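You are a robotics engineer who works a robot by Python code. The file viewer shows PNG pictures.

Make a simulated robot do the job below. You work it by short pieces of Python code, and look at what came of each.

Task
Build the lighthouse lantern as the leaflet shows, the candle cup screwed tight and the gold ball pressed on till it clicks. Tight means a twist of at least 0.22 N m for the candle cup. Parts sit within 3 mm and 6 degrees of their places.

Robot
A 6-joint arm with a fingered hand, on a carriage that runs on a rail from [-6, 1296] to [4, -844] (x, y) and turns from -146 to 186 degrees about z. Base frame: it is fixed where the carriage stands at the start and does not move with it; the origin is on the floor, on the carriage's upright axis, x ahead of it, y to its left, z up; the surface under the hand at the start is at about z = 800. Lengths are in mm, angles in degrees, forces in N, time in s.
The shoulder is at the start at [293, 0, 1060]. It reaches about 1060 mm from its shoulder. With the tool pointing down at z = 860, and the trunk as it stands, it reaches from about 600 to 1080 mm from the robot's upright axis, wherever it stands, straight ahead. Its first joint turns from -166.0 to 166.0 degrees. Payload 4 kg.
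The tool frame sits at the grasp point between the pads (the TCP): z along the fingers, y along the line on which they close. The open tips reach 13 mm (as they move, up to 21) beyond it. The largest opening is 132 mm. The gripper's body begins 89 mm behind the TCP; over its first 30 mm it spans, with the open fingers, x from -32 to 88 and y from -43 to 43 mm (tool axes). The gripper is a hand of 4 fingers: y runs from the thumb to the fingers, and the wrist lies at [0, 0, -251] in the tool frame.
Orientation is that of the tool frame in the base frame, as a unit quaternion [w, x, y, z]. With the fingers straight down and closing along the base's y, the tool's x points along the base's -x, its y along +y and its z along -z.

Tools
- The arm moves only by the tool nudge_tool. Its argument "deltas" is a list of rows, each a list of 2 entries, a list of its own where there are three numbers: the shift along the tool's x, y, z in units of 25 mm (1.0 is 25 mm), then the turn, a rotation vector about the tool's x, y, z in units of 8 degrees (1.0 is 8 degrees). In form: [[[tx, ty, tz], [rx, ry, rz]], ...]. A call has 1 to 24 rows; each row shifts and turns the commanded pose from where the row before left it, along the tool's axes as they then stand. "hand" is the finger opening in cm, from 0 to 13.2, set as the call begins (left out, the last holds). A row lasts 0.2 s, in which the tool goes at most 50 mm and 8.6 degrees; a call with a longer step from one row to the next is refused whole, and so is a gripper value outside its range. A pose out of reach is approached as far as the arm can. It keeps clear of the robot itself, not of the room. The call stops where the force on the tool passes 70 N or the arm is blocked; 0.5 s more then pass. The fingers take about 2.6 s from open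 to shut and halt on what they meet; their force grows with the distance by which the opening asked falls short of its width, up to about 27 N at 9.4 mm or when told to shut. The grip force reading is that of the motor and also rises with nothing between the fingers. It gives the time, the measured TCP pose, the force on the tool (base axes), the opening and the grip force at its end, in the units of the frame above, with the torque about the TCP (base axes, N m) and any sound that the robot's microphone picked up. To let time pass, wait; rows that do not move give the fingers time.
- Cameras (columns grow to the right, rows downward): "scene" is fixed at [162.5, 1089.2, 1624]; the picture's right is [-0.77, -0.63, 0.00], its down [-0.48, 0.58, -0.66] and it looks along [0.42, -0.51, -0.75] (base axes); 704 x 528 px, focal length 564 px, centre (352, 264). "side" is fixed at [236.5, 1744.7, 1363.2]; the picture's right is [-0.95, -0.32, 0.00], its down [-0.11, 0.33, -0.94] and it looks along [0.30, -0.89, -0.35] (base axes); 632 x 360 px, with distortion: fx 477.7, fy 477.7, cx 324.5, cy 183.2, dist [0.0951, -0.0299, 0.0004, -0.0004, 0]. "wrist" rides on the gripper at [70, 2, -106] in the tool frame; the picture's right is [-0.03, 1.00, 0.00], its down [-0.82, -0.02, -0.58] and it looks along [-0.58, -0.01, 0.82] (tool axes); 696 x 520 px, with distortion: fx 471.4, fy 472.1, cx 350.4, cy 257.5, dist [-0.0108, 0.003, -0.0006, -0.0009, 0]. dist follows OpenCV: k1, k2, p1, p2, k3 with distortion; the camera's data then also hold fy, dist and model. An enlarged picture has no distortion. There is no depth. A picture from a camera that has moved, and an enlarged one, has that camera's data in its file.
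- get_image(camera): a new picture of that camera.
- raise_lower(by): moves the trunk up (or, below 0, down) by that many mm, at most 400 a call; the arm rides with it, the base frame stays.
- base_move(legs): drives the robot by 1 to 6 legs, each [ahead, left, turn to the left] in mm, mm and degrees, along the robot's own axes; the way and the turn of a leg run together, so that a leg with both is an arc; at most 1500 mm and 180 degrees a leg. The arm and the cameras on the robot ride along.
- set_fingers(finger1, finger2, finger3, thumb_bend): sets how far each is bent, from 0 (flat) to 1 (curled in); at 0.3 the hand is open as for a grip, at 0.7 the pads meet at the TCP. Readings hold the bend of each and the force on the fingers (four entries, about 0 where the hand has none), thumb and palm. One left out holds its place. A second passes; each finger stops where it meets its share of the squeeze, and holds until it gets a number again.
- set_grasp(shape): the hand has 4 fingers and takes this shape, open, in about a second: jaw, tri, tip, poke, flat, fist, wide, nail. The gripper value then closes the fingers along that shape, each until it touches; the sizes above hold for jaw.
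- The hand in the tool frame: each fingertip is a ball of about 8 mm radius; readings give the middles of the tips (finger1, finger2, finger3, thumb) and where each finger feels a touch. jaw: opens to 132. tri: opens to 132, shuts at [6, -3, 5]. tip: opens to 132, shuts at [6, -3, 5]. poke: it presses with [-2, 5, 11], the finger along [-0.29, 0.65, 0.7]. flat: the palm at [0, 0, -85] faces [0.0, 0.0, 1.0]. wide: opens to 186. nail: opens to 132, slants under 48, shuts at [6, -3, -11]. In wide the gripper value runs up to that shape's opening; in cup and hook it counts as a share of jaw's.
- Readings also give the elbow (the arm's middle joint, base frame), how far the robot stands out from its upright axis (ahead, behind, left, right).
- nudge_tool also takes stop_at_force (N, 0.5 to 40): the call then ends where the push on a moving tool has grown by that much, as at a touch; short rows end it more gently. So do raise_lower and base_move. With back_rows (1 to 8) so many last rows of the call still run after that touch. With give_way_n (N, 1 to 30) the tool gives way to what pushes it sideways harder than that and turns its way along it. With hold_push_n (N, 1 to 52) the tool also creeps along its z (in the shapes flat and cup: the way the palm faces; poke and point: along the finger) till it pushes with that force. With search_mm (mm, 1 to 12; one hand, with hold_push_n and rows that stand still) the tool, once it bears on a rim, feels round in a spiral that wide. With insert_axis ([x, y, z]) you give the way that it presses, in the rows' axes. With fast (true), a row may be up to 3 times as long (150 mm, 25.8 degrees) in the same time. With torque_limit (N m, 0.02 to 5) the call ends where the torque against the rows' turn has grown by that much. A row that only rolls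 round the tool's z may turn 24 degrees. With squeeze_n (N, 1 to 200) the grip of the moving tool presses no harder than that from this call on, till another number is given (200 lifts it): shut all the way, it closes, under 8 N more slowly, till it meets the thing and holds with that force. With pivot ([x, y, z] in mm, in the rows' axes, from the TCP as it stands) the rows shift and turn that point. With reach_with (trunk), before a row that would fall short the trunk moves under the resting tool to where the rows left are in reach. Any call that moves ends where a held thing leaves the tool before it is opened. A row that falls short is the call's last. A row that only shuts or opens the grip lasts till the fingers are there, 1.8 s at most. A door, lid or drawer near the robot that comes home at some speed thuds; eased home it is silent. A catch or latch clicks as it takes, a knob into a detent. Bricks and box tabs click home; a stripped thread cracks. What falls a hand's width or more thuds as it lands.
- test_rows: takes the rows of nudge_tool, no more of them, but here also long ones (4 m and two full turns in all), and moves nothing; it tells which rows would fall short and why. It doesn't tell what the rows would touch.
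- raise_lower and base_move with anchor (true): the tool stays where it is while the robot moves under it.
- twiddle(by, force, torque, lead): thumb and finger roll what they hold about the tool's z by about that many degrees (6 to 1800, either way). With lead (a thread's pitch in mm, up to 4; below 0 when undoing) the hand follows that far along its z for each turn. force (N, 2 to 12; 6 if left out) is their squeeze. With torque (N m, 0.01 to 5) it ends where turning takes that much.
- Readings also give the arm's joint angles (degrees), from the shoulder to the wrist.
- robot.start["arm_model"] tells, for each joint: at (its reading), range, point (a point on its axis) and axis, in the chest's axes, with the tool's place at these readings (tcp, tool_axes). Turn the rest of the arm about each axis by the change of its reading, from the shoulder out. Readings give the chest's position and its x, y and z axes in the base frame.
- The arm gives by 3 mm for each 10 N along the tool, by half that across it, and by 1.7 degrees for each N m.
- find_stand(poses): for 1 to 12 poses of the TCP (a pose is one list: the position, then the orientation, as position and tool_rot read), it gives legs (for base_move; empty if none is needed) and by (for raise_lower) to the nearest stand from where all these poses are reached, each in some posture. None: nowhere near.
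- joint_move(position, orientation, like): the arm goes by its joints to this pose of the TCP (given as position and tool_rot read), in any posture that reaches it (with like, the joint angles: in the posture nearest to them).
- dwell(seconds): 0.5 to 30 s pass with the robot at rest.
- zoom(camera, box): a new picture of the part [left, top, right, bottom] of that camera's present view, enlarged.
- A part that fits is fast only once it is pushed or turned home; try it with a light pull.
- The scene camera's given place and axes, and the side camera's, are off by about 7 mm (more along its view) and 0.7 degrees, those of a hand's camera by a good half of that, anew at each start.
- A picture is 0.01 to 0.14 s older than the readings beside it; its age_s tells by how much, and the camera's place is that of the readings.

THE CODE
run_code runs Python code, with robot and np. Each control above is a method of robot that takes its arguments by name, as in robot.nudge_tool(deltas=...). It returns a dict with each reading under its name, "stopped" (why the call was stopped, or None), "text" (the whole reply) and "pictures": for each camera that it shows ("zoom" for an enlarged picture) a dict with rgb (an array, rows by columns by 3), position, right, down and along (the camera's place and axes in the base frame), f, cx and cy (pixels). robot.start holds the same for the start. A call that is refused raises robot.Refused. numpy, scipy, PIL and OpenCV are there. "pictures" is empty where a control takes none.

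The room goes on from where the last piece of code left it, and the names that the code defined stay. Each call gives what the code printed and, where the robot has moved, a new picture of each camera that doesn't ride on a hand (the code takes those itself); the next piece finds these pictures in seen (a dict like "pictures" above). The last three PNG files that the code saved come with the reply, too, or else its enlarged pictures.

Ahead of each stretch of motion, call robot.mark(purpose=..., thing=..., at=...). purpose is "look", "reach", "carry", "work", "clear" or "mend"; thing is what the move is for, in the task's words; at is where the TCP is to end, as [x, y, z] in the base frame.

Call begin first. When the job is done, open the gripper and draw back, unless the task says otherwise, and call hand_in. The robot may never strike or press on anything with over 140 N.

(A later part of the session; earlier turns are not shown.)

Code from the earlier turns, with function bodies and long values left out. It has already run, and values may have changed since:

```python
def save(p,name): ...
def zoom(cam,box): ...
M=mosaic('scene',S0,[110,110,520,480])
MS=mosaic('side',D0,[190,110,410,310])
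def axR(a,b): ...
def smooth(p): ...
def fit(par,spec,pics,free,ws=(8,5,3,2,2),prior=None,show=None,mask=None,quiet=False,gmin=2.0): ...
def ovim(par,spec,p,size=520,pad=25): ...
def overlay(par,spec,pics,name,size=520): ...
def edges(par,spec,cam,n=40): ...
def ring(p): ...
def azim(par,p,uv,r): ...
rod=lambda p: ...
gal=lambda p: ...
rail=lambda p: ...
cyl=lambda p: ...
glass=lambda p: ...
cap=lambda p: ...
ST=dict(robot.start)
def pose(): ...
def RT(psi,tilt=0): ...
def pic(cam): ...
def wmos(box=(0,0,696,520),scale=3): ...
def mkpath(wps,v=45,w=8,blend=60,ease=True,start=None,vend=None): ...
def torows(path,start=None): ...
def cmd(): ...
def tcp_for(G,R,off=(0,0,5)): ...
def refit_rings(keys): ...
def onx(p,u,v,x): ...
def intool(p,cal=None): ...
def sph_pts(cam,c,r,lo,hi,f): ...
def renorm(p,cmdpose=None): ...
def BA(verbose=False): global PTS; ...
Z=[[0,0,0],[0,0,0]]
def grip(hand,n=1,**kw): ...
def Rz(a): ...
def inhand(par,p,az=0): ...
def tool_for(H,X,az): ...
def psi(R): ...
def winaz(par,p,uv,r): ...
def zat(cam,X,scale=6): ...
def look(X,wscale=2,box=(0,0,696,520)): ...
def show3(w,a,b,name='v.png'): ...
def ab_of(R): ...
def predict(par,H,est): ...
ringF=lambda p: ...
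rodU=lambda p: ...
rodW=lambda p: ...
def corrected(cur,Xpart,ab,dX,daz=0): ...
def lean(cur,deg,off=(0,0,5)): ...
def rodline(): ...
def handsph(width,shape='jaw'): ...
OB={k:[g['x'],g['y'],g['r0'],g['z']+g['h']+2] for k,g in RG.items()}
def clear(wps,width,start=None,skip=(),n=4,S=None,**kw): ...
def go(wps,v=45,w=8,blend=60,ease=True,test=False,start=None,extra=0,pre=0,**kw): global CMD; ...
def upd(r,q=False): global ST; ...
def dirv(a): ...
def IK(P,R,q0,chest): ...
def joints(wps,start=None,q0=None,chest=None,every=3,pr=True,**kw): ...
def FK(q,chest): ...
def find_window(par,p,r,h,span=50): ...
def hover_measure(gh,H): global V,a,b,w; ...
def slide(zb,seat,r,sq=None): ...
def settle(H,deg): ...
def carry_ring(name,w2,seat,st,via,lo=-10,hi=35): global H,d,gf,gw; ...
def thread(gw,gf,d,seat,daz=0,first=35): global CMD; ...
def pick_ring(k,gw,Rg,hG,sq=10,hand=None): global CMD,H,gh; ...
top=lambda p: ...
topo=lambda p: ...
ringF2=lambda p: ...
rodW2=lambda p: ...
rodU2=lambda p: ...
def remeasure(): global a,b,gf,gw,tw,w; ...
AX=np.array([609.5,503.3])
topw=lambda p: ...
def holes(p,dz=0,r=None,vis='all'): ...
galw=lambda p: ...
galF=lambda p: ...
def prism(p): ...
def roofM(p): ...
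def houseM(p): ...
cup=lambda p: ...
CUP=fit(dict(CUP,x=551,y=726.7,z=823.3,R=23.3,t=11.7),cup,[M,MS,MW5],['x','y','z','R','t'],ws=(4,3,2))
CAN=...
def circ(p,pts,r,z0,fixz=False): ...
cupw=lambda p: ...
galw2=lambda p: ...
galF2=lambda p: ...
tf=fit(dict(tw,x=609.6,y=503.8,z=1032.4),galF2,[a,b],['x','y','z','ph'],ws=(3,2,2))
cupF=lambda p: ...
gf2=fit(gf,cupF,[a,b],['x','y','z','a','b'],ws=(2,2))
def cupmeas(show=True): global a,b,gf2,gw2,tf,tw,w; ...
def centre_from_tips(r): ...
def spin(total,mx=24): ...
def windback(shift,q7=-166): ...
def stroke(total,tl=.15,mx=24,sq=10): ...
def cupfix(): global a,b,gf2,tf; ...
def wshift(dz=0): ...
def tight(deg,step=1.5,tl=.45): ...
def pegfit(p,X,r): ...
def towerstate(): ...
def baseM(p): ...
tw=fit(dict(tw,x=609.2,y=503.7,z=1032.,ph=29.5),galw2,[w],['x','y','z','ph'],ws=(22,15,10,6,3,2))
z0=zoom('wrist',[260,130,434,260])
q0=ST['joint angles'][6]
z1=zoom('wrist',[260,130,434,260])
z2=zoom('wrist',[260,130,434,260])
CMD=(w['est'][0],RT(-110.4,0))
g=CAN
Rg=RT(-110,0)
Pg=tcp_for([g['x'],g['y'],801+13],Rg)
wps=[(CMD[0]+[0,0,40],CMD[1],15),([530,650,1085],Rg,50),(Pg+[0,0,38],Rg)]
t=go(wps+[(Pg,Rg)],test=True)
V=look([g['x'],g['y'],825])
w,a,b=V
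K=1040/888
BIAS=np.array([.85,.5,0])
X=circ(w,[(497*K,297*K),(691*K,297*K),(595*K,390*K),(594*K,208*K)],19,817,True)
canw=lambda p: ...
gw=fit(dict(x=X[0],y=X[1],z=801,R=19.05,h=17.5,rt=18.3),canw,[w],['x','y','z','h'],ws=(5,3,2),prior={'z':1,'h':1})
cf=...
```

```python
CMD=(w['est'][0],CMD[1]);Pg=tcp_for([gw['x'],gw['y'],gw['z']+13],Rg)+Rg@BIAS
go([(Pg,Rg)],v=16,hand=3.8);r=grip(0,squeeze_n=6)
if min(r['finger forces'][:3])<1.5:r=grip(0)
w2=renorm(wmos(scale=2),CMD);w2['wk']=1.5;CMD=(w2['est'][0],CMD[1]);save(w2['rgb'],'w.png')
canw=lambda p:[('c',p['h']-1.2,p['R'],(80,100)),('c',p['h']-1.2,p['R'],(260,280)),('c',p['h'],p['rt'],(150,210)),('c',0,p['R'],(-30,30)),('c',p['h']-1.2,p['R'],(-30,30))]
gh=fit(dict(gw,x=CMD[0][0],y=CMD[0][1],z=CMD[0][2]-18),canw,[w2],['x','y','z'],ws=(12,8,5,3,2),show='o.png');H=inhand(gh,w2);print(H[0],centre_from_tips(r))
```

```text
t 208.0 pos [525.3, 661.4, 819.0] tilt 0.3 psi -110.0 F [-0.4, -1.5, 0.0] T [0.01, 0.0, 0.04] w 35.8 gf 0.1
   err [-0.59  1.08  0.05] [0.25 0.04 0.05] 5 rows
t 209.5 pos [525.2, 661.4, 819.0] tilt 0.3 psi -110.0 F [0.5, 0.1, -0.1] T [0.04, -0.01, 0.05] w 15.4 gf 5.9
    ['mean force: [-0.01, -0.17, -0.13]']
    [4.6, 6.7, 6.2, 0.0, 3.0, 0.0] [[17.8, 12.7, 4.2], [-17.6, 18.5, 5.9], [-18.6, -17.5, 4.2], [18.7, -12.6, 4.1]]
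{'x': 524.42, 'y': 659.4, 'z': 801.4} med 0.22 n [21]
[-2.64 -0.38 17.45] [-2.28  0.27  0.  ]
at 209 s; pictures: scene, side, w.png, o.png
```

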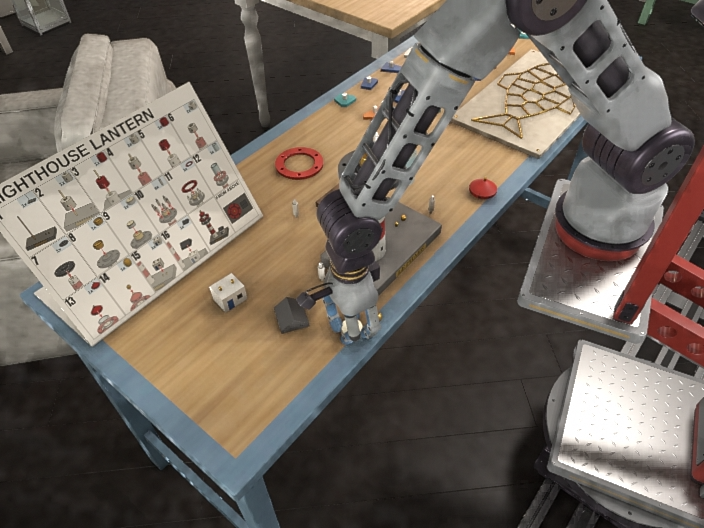

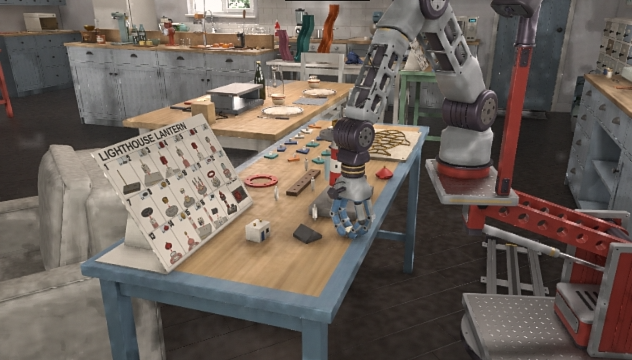

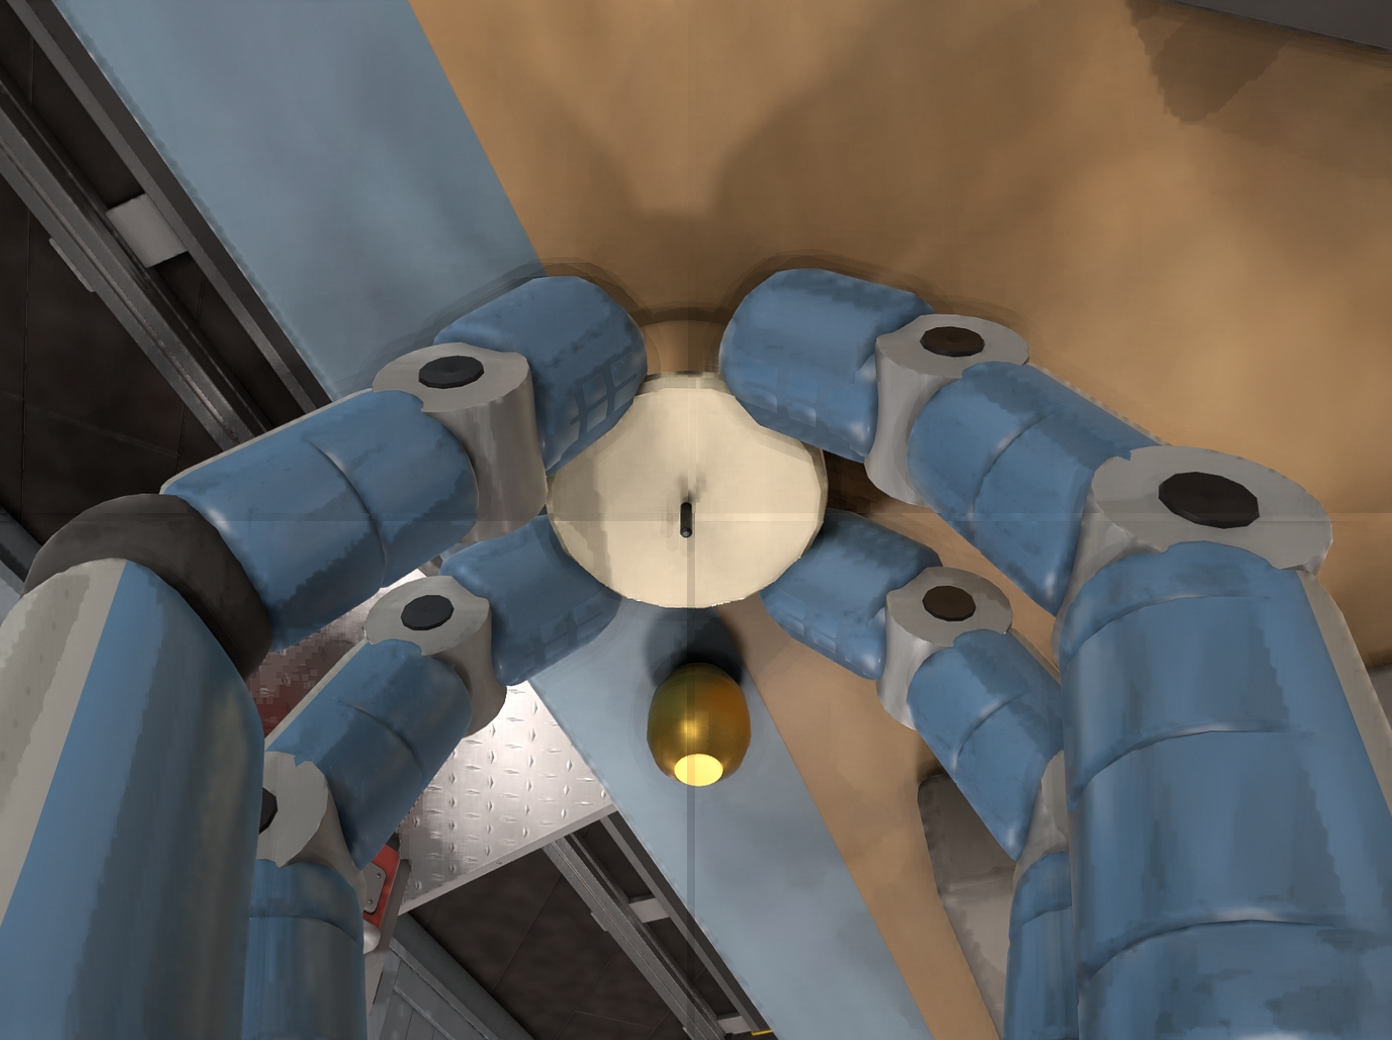

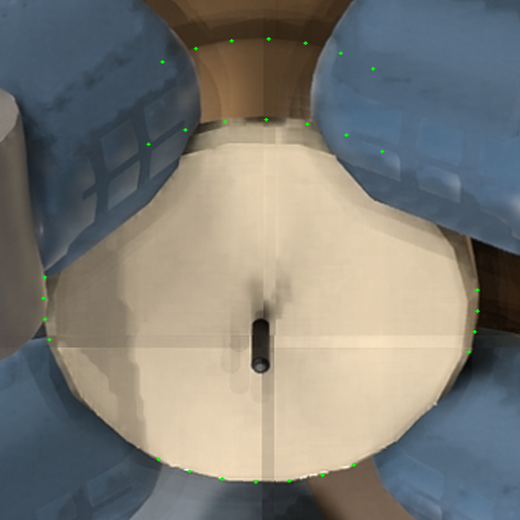

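```python
Pt,Rt=tool_for(H,[609.3,503.4,1064.2+5],45);print(Pt,psi(Rt))
wps=[(CMD[0]+[0,0,290],CMD[1],55),(Pt+[0,0,24],Rt,20),(Pt,Rt)]
OB.pop('wick');clear(wps,16,n=4);t=go(wps,test=True);print(t);assert 'every row' in t
robot.mark(purpose='carry',thing='candle',at=(Pt-[0,0,12]).tolist())
go(wps)
V=look([*AX,1070]);show3(*V);w,a,b=V
gw=fit(predict(gh,H,w['est']),canw,[w],['x','y','z'],ws=(8,5,3,2))
tw=fit(dict(tw,x=609.5,y=503.7,z=1032.3,ph=28.3),galw2,[w],['x','y','z','ph'],ws=(22,15,10,6,3,2))
canF=lambda p:[('s',1,p['R'],6,p['R']),('c',p['h'],p['rt'],'back'),('c',p['h']-1.2,p['R'],(-40,40)),('c',0,p['R'],(-50,50))]
gf=fit(dict(gw,x=gw['x']-tw['x']+609.7,y=gw['y']-tw['y']+503.7,z=gw['z']-tw['z']+1032.3),canF,[a,b],['x','y','z'],ws=(3,2,2))
cupB=lambda p:[('s',-11,p['R'],-1,p['R']),('c',0,p['R'],(-80,80)),('c',-11.8,p['R'],(-60,60))]
cf=fit(dict(gf2,x=609.3,y=503.4,z=1064.2),cupB,[a,b],['x','y','z'],ws=(3,2,2))
save(np.hstack([ovim(gw,canw,w,480),ovim(gf,canF,a,480),ovim(gf,canF,b,480),ovim(cf,cupB,a,480)]),'o.png')
print(gw['x']-tw['x'],gw['y']-tw['y'],gw['z']-tw['z'],'|',gf['x']-cf['x'],gf['y']-cf['y'],gf['z']-cf['z'])
```

```text
[ 608.57  505.9  1086.66] -64.94384681255762
  clear cupT (7.8, [609.0, 506.0, 1087.0], [-18.0, 16.0, 5.0])
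  clear table (9.3, [526.0, 662.0, 825.0], [18.0, 16.0, 5.0])
  clear ball (21.1, [526.0, 662.0, 825.0], [-18.0, 16.0, 5.0])
  clear rodtop (26.5, [609.0, 506.0, 1087.0], [-18.0, -16.0, 5.0])
14 rows: every row is in reach
t 212.7 pos [609.2, 505.1, 1085.4] tilt 0.4 psi -64.9 F [-0.4, -0.6, -1.3] T [0.03, 0.02, -0.01] w 15.6 gf 4.8
   err [ 0.63 -0.8  -1.26] [ 0.18 -0.26  0.01] 14 rows
{'x': 610.4, 'y': 503.39, 'z': 1069.14} med 0.19 n [21]
{'x': 607.73, 'y': 503.25, 'z': 1031.52, 'ph': 27.92} med 0.04 n [74]
{'x': 611.98, 'y': 504.24, 'z': 1070.14} med 0.51 n [26, 38]
{'x': 609.52, 'y': 503.15, 'z': 1063.89} med 0.52 n [48, 51]
2.676483681770833 0.1400102296730097 37.619968936515306 | 2.4593113533743463 1.0928740693419172 6.248235551915059
at 213 s; pictures: scene, side, v.png, o.png
```

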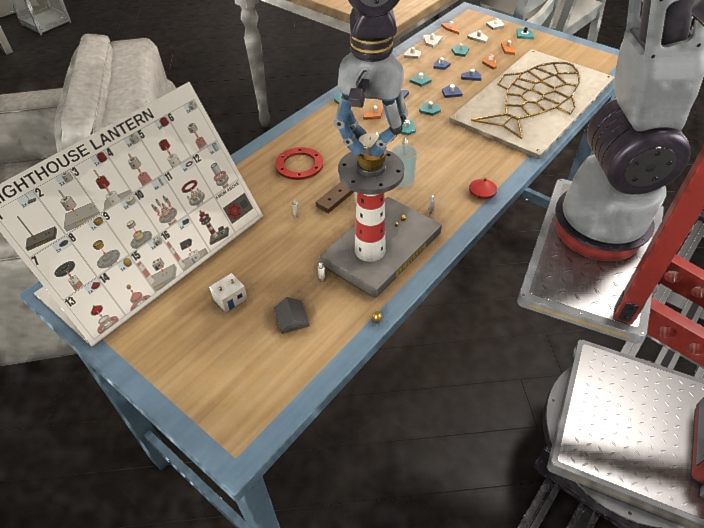

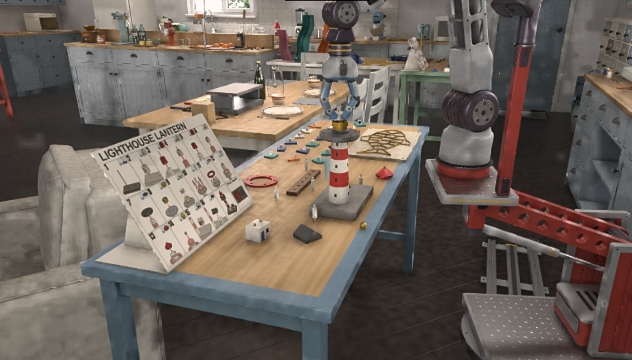

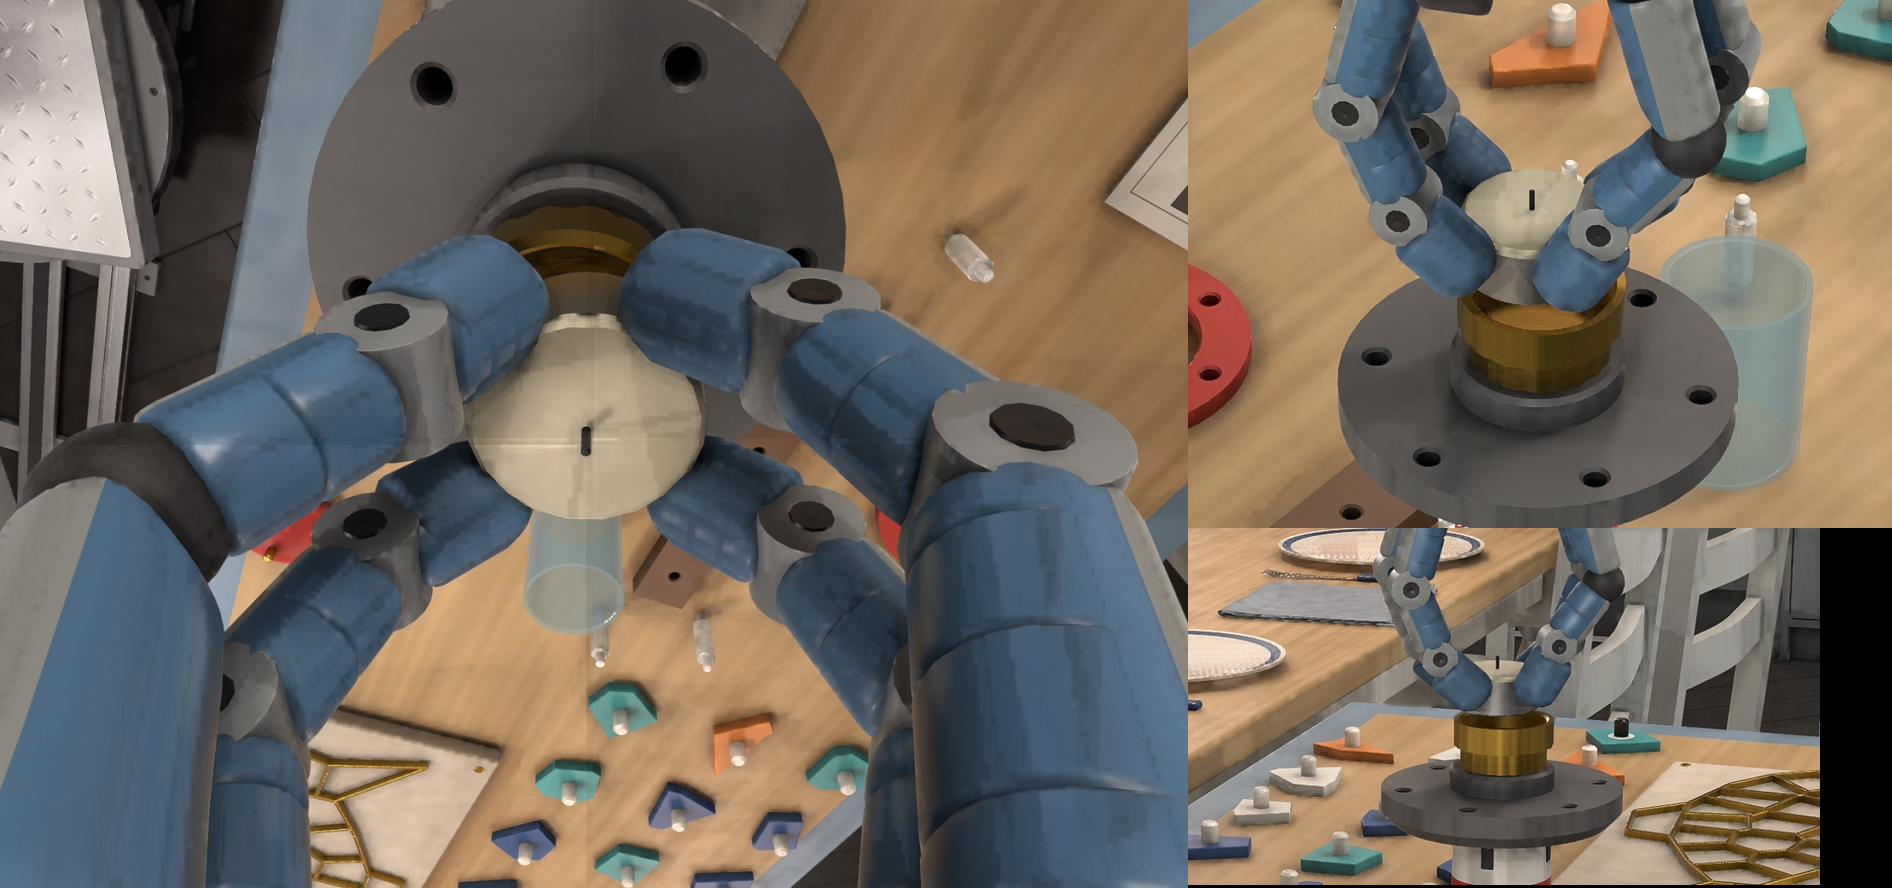

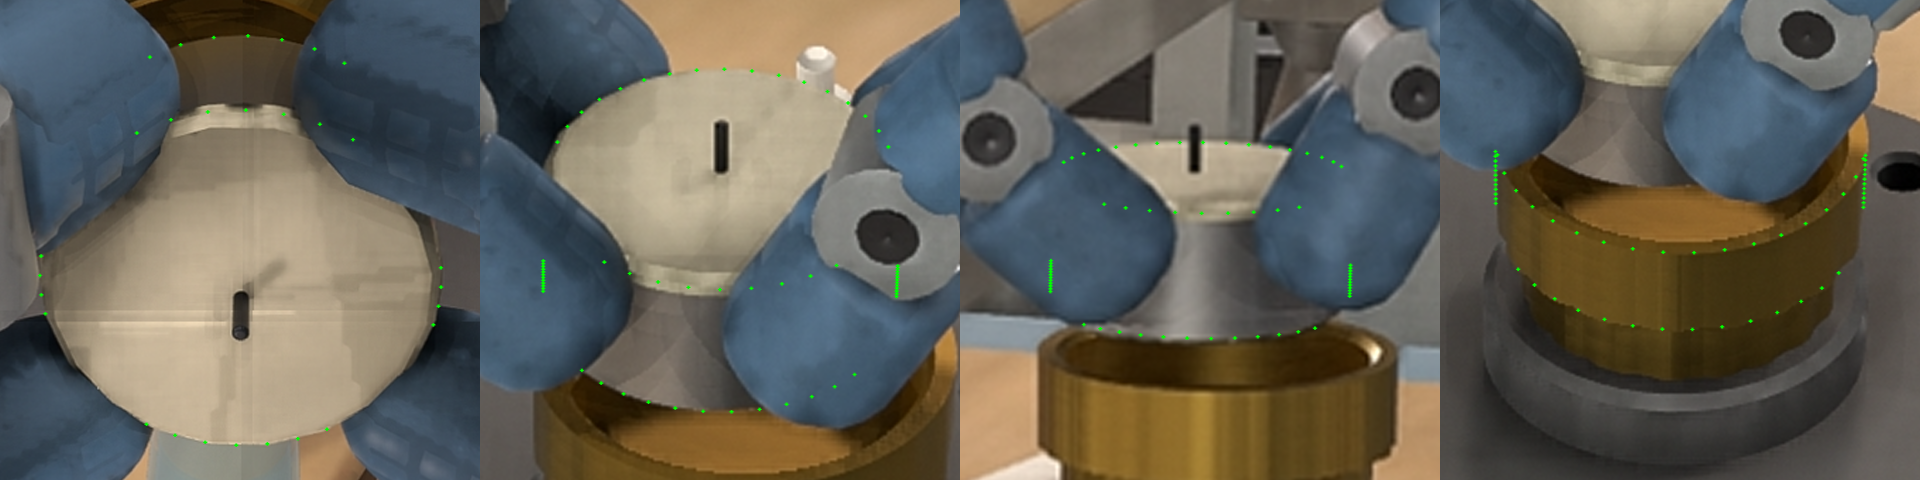

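```python
CMD=(w['est'][0],CMD[1]);P1=CMD[0]+[-2.8,-.8,-2]
r=go([(P1,CMD[1],1),(P1-[0,0,17],CMD[1])],v=2,ease=False,stop_at_force=3)
V=look([*AX,1070]);show3(*V);w,a,b=V
gw=fit(predict(gh,H,w['est']),canw,[w],['x','y','z'],ws=(8,5,3,2))
tw=fit(dict(tw,x=609.5,y=503.7,z=1032.3,ph=28.3),galw2,[w],['x','y','z','ph'],ws=(22,15,10,6,3,2))
print(gw['x']-tw['x'],gw['y']-tw['y'],gw['z']-tw['z']-31.8)
```

```text
t 214.8 pos [607.8, 503.5, 1076.2] tilt 0.4 psi -65.0 F [0.6, 0.4, 0.9] T [0.01, -0.01, 0.01] w 16.7 gf 4.8
    ["stopped in row 8: the force on the tool changed by as much as was asked; the commanded pose now lies on the row's line, as far along as the tool got"]
{'x': 608.2, 'y': 502.59, 'z': 1060.8} med 0.32 n [23]
{'x': 608.72, 'y': 502.31, 'z': 1031.9, 'ph': 27.89} med 0.16 n [62]
-0.5258265941757827 0.27879263518917696 -2.897353343895066
at 215 s; pictures: scene, side, v.png
```

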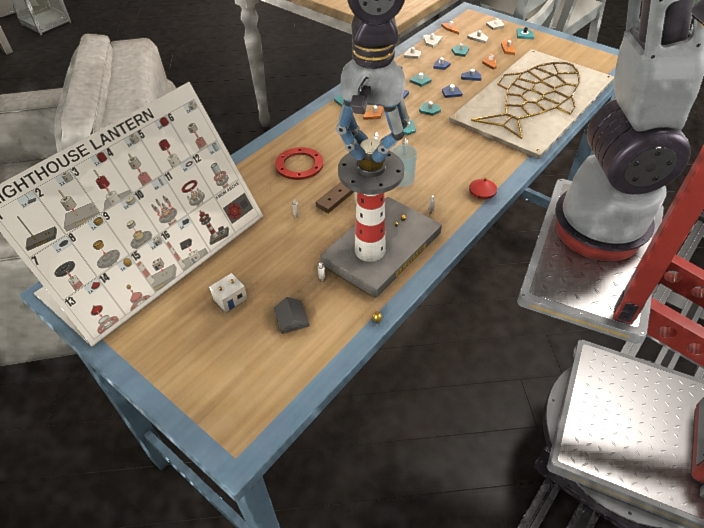

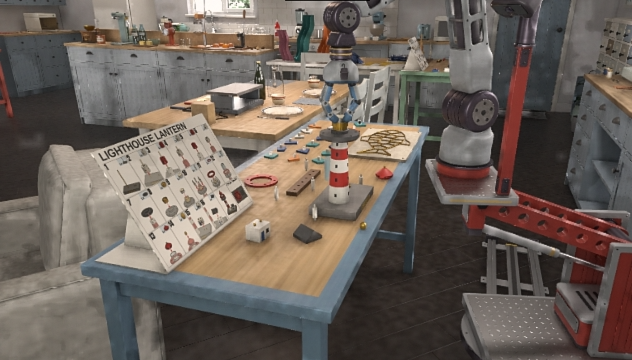

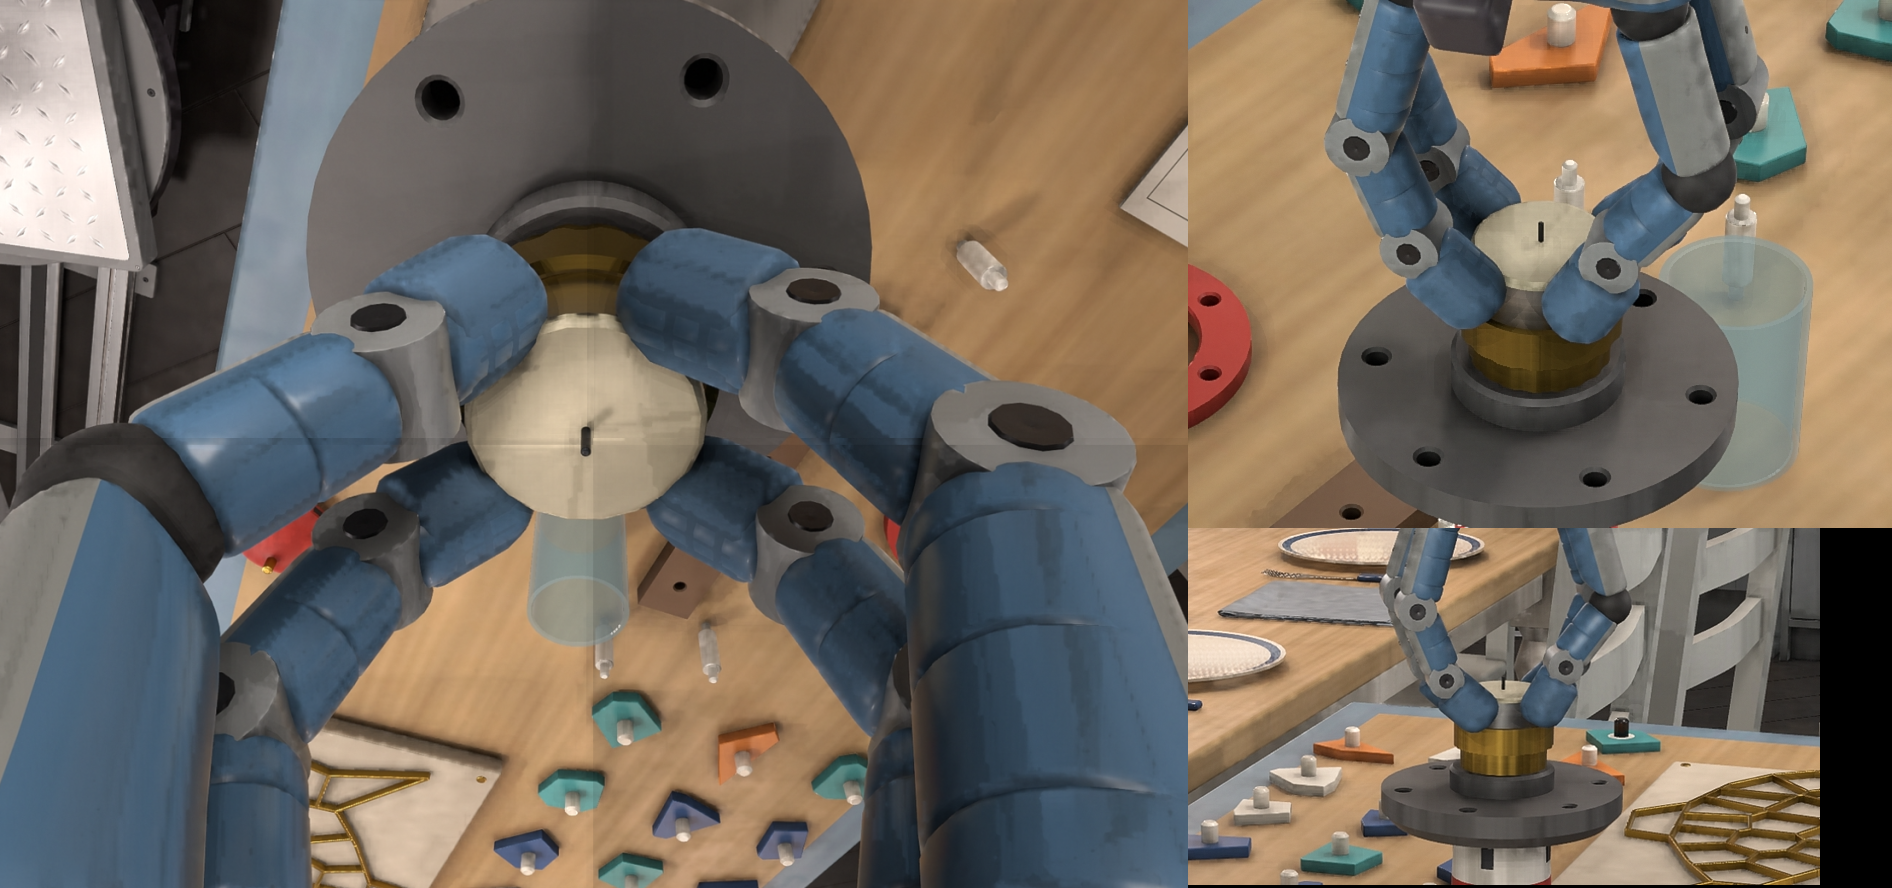

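```python
CMD=(w['est'][0],CMD[1])
robot.mark(purpose='clear',thing='candle',at=(CMD[0]+[0,0,45]).tolist())
rows=[[[0,0,-.04],[0,0,0]]]+[Z]*4+[[[0,0,-s/25],[0,0,0]] for s in(8,18,18)]
r=upd(robot.nudge_tool(deltas=rows,hand=4.5));CMD=(CMD[0]+[0,0,45],CMD[1])
robot.mark(purpose='reach',thing='first white post',at=[649,601,835])
r=upd(robot.set_grasp(shape='tip'));print(r['text'])
V=look([*AX,1090]);show3(*V);w,a,b=V
```

```text
t 217.9 pos [608.5, 505.8, 1123.3] tilt 0.5 psi -65.0 F [-0.6, -0.2, 0.4] T [-0.03, -0.03, 0.04] w 45.6 gf 0.1
t 218.8 pos [608.6, 505.8, 1123.0] tilt 0.4 psi -65.0 F [-0.1, 0.3, 0.2] T [0.0, 0.02, -0.02] w 128.6 gf 0.0
t: 218.8
position: [608.6, 505.8, 1123.0]
tool_rot: [-0.001, 0.537, 0.843, 0.003]
contact_force: [-0.1, 0.3, 0.2]
wrist_torque: [0.0, 0.02, -0.02]
width: 128.6
gripper_force: 0.0
shape: tip
bend: [0.31, 0.3, 0.3, 0.32]
finger forces: [0.0, 0.0, 0.0, 0.1, 0.1, 0.0]
fingertips: [[17.6, 73.4, 6.6], [-18.5, 74.1, 6.1], [-17.6, -74.2, 6.7], [18.2, -74.1, 5.5]]
joint angles: [-27.0, 4.6, 0.0, 107.6, 0.2, 67.5, 16.8]
elbow: [336.5, 261.3, 1477.2]
trunk travel left (down, up): [-375.0, 253.0]
robot x, y, heading: [1.9, 137.7, 14.6]
stands out: [770.0, 431.0, 1377.0, 1205.0]
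chest position: [282.5, 212.4, 1060.9]
chest axes: [[0.9666, 0.2562, 0.0], [-0.2562, 0.9666, 0.0], [0.0, 0.0, 1.0]]
at 219 s; pictures: scene, side, v.png
```

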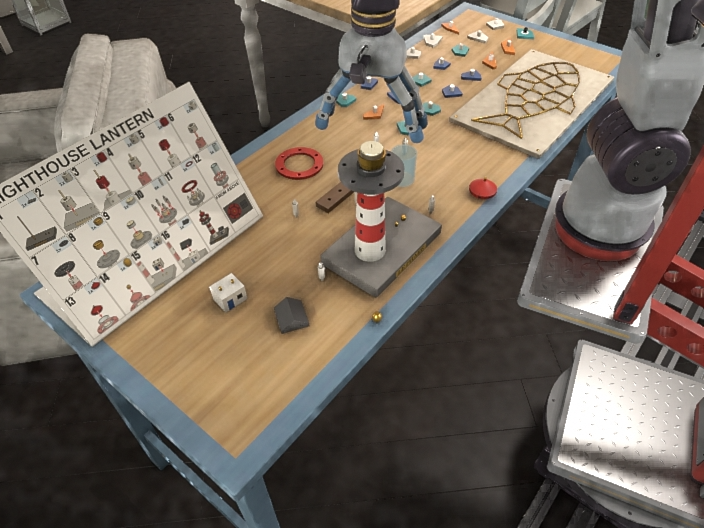

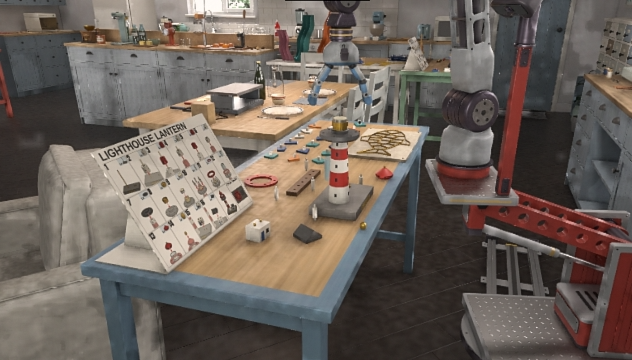

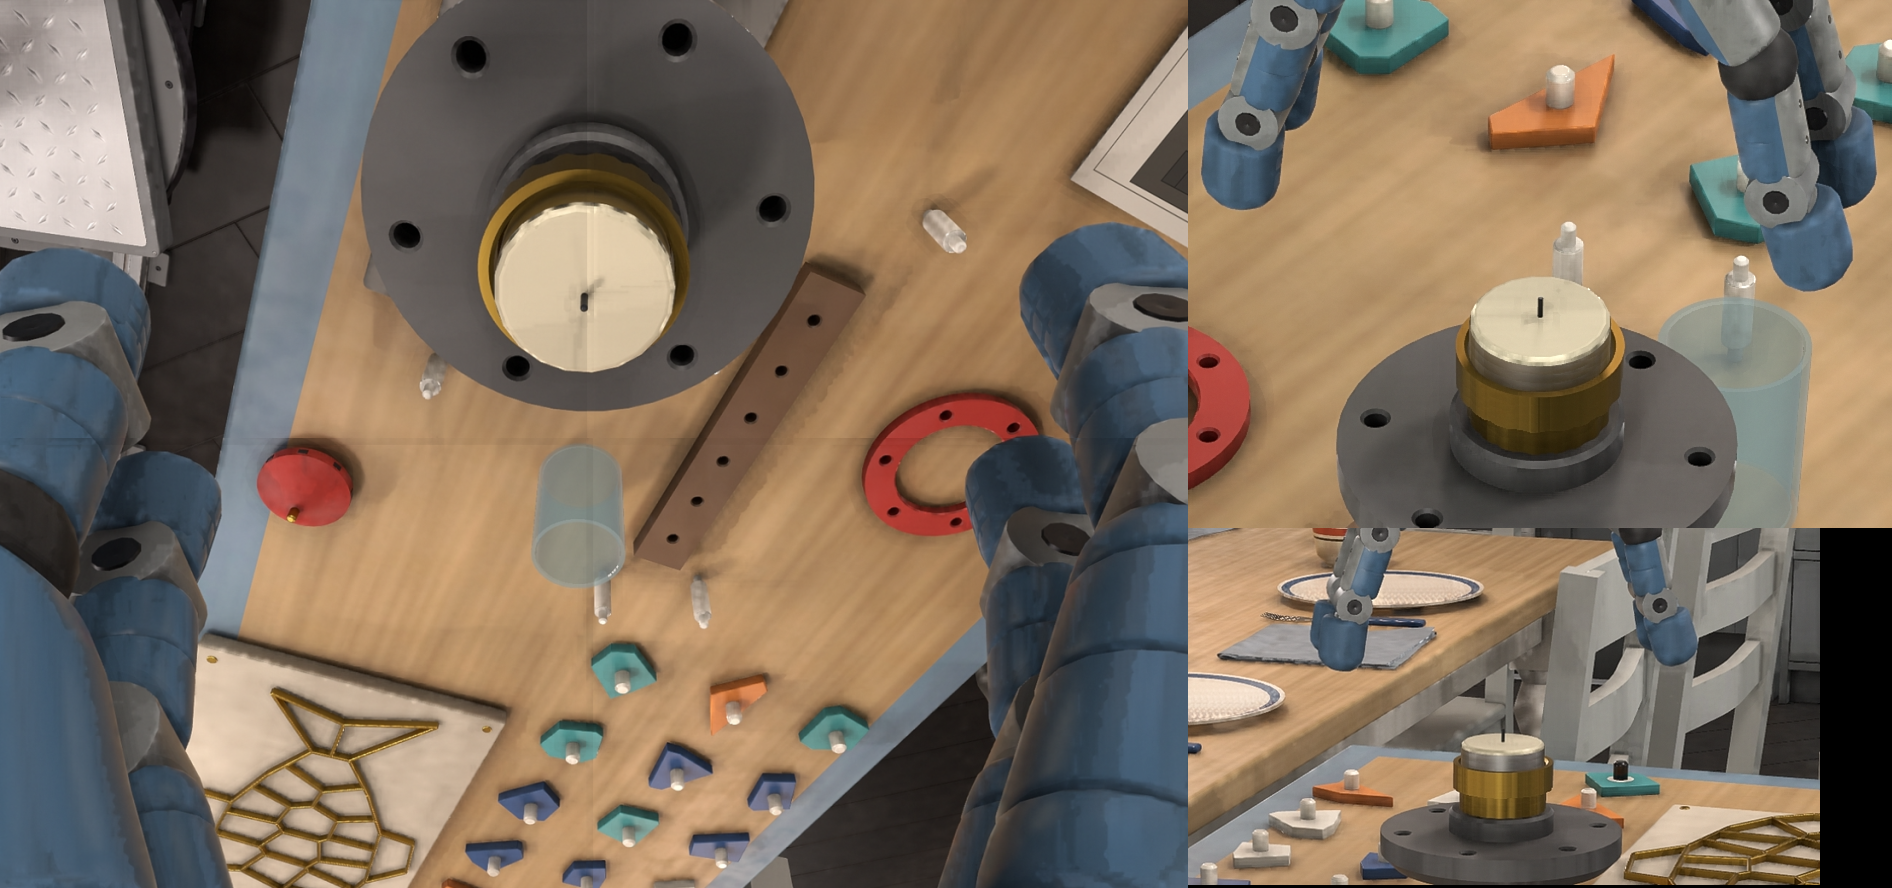

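```python
galw3=lambda p:[('c',0,p['R'],(-130,130))]+holes(p,-1.09,3.33)
tw=fit(dict(tw,x=609.5,y=503.7,z=1032.3,ph=28.),galw3,[w],['x','y','z','ph'],ws=(22,15,10,6,3,2))
canT=lambda p:[('c',p['h'],p['rt'],(110,250)),('s',11,p['R'],15.5,p['R'])]
cf=fit(dict(gw,x=609.4,y=503.4,z=1055),canT,[a,b],['x','y','z'],ws=(5,3,2))
a2,b2=zat('scene',[*AX,1040]),zat('side',[*AX,1040])
galF3=lambda p:[('c',0,p['R'],(-130,130)),('c',-10,p['R'],'front')]+holes(p,0,4.3)
tf=fit(dict(tf,x=609.6,y=503.7,z=1032.4,ph=28),galF3,[a2,b2],['x','y','z','ph'],ws=(3,2,2))
def post(p):return [('s',0.5,p['rp'],p['h0']-2.5,p['rp']),('s',p['h0'],p['R'],p['h1'],p['R']),('s',p['h1']+2,p['rp'],p['h2']-1,p['rp']),('c',p['h0'],p['R'],(-60,60)),('c',p['h2'],p['rp']-1,(120,240)),('c',p['h1'],p['R']-.3,(-50,50))]
PO={};ims=[]
for k in('p5','p4','p3','p1'):
    X=PTS[k];PO[k]=fit(dict(x=X[0],y=X[1],z=801,rp=3,R=5.6,h0=7,h1=40,h2=47),post,[M,MS],['x','y','R','rp','h0','h1','h2'],ws=(4,3,2));ims+=[ovim(PO[k],post,p,480) for p in(M,MS)]
save(np.vstack([np.hstack(ims[:4]),np.hstack([ovim(cf,canT,a,480,pad=50),ovim(cf,canT,b,480,pad=50),ovim(tf,galF3,a2,480),ovim(tw,galw3,w,480)])]),'o.png')
```

```text
{'x': 609.0, 'y': 502.45, 'z': 1030.89, 'ph': 27.9} med 0.15 n [117]
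{'x': 609.72, 'y': 503.54, 'z': 1056.06} med 0.41 n [24, 33]
{'x': 609.6, 'y': 503.69, 'z': 1032.21, 'ph': 28.04} med 0.26 n [116, 112]
{'x': 648.9, 'y': 601.2, 'R': 6.05, 'rp': 3.03, 'h0': 9.57, 'h1': 39.38, 'h2': 47.73} med 0.24 n [101, 107]
{'x': 808.32, 'y': 503.48, 'R': 6.02, 'rp': 2.98, 'h0': 9.11, 'h1': 38.19, 'h2': 47.33} med 0.24 n [110, 106]
{'x': 730.59, 'y': 393.27, 'R': 6.05, 'rp': 2.99, 'h0': 9.7, 'h1': 39.66, 'h2': 47.71} med 0.24 n [104, 108]
{'x': 821.01, 'y': 211.5, 'R': 6.03, 'rp': 2.86, 'h0': 9.31, 'h1': 40.85, 'h2': 47.54} med 0.33 n [105, 110]
at 219 s; pictures: o.png
```

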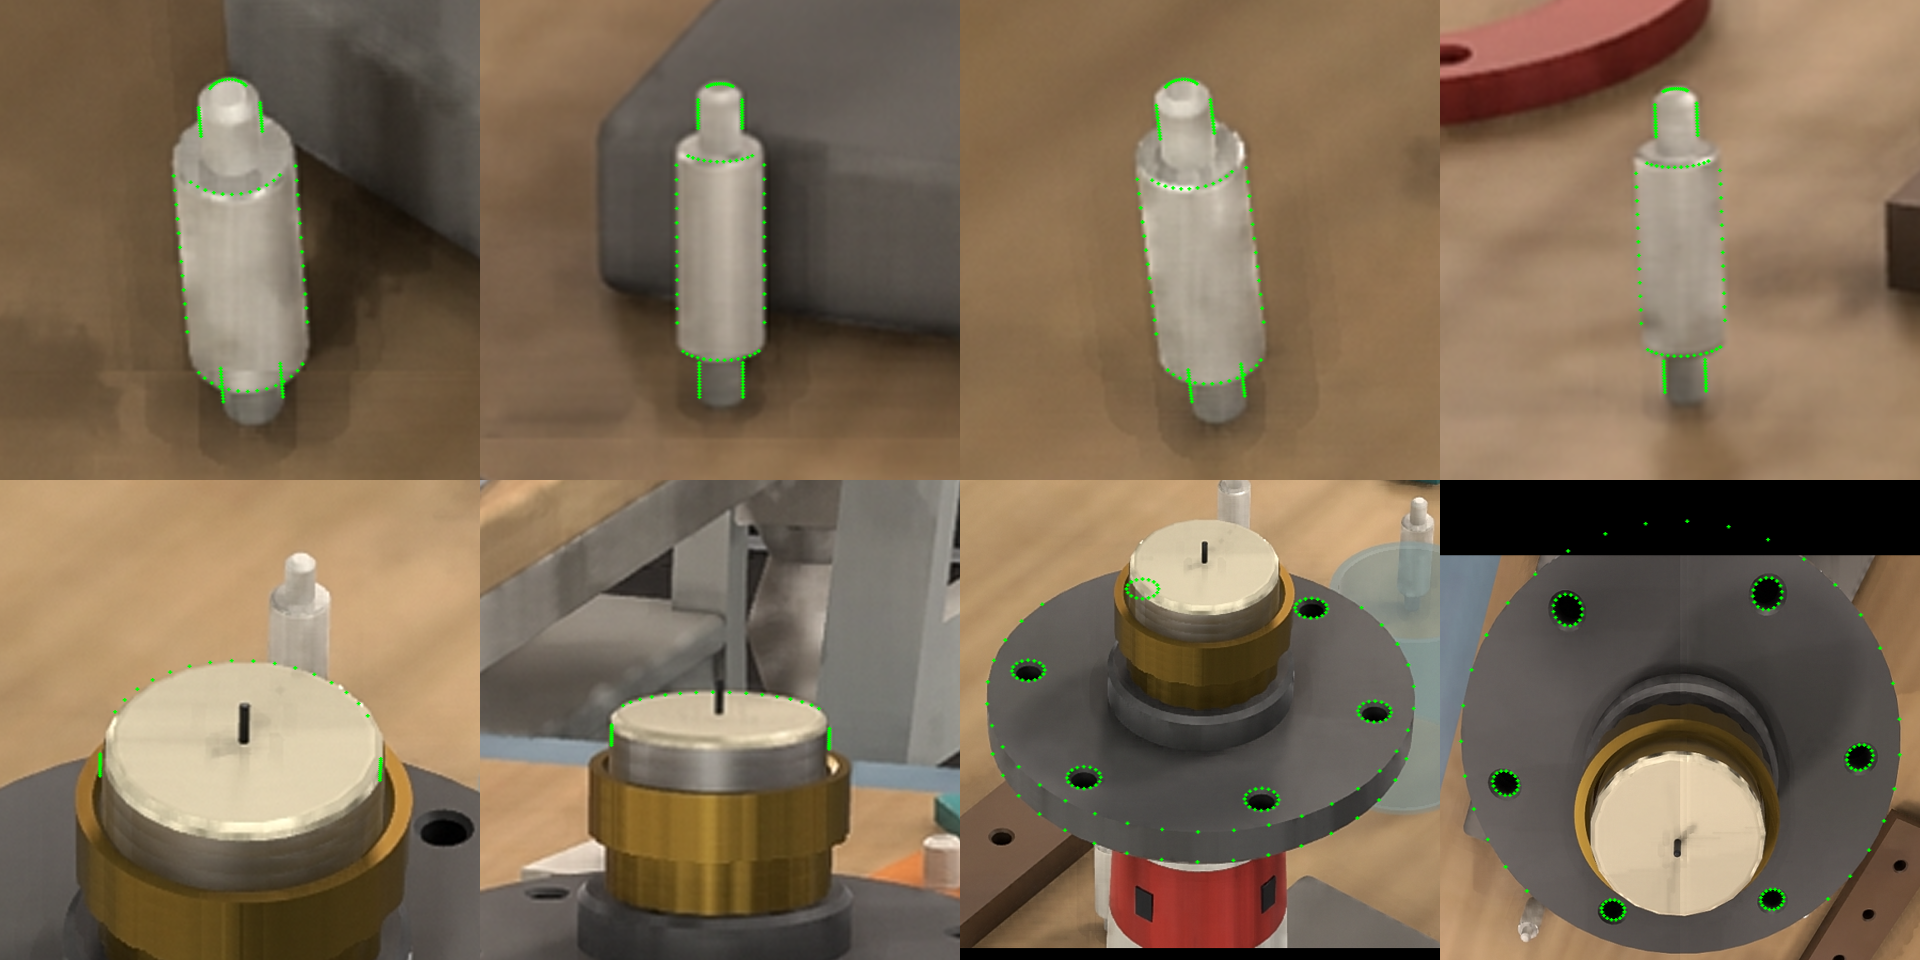

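```python
fl=lambda p:[('c',-p['d'],19.6,(140,220))]
for d0 in(8,10):fit(dict(CUP,d=d0),fl,[M,MS],['d'],ws=(5,3,2))
OB['cupT']=[*AX,23,1066,1042];OB['candle']=[*AX,19,1074,1050];OB.pop('rodtop')
CMD=(w['est'][0],CMD[1])
robot.mark(purpose='reach',thing='first white post',at=[808,503,835])
r=go([([720,503,1100],RT(-40,0),60),([800,503,960],RT(-20,0))],hand=3.0);print(r['text'])
V=look([800,503,970]);show3(*V);w,a,b=V
```

```text
{'d': 8.71} med 0.13 n [8, 5]
{'d': 11.95} med 0.46 n [5, 5]
t 221.1 pos [800.6, 502.1, 960.0] tilt 0.1 psi -20.0 F [0.4, 0.6, 0.1] T [0.0, -0.01, -0.03] w 32.6 gf 0.0
   err [ 0.6 -0.9  0. ] [ 0.02  0.11 -0.04] 9 rows
t: 221.1
position: [800.6, 502.1, 960.0]
tool_rot: [-0.001, 0.174, 0.985, 0.0]
contact_force: [0.4, 0.6, 0.1]
wrist_torque: [0.0, -0.01, -0.03]
width: 32.6
gripper_force: 0.0
shape: tip
bend: [0.61, 0.61, 0.61, 0.59]
finger forces: [0.0, 0.1, 0.0, 0.1, 0.1, 0.0]
fingertips: [[18.5, 21.8, 4.5], [-17.2, 22.1, 6.2], [-18.1, -23.5, 4.9], [18.5, -25.6, 5.1]]
joint angles: [-14.3, 32.8, 0.0, 92.2, 0.2, 55.1, -41.0]
elbow: [512.1, 338.5, 1393.5]
joints allow a turn about the tool's z of: [210.0, -130.0]
trunk travel left (down, up): [-375.0, 253.0]
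robot x, y, heading: [1.9, 137.7, 14.6]
stands out: [926.0, 431.0, 1377.0, 1205.0]
chest position: [282.6, 212.3, 1061.0]
chest axes: [[0.9666, 0.2562, 0.0], [-0.2562, 0.9666, 0.0], [0.0, 0.0, 1.0]]
at 221 s; pictures: scene, side, v.png
```

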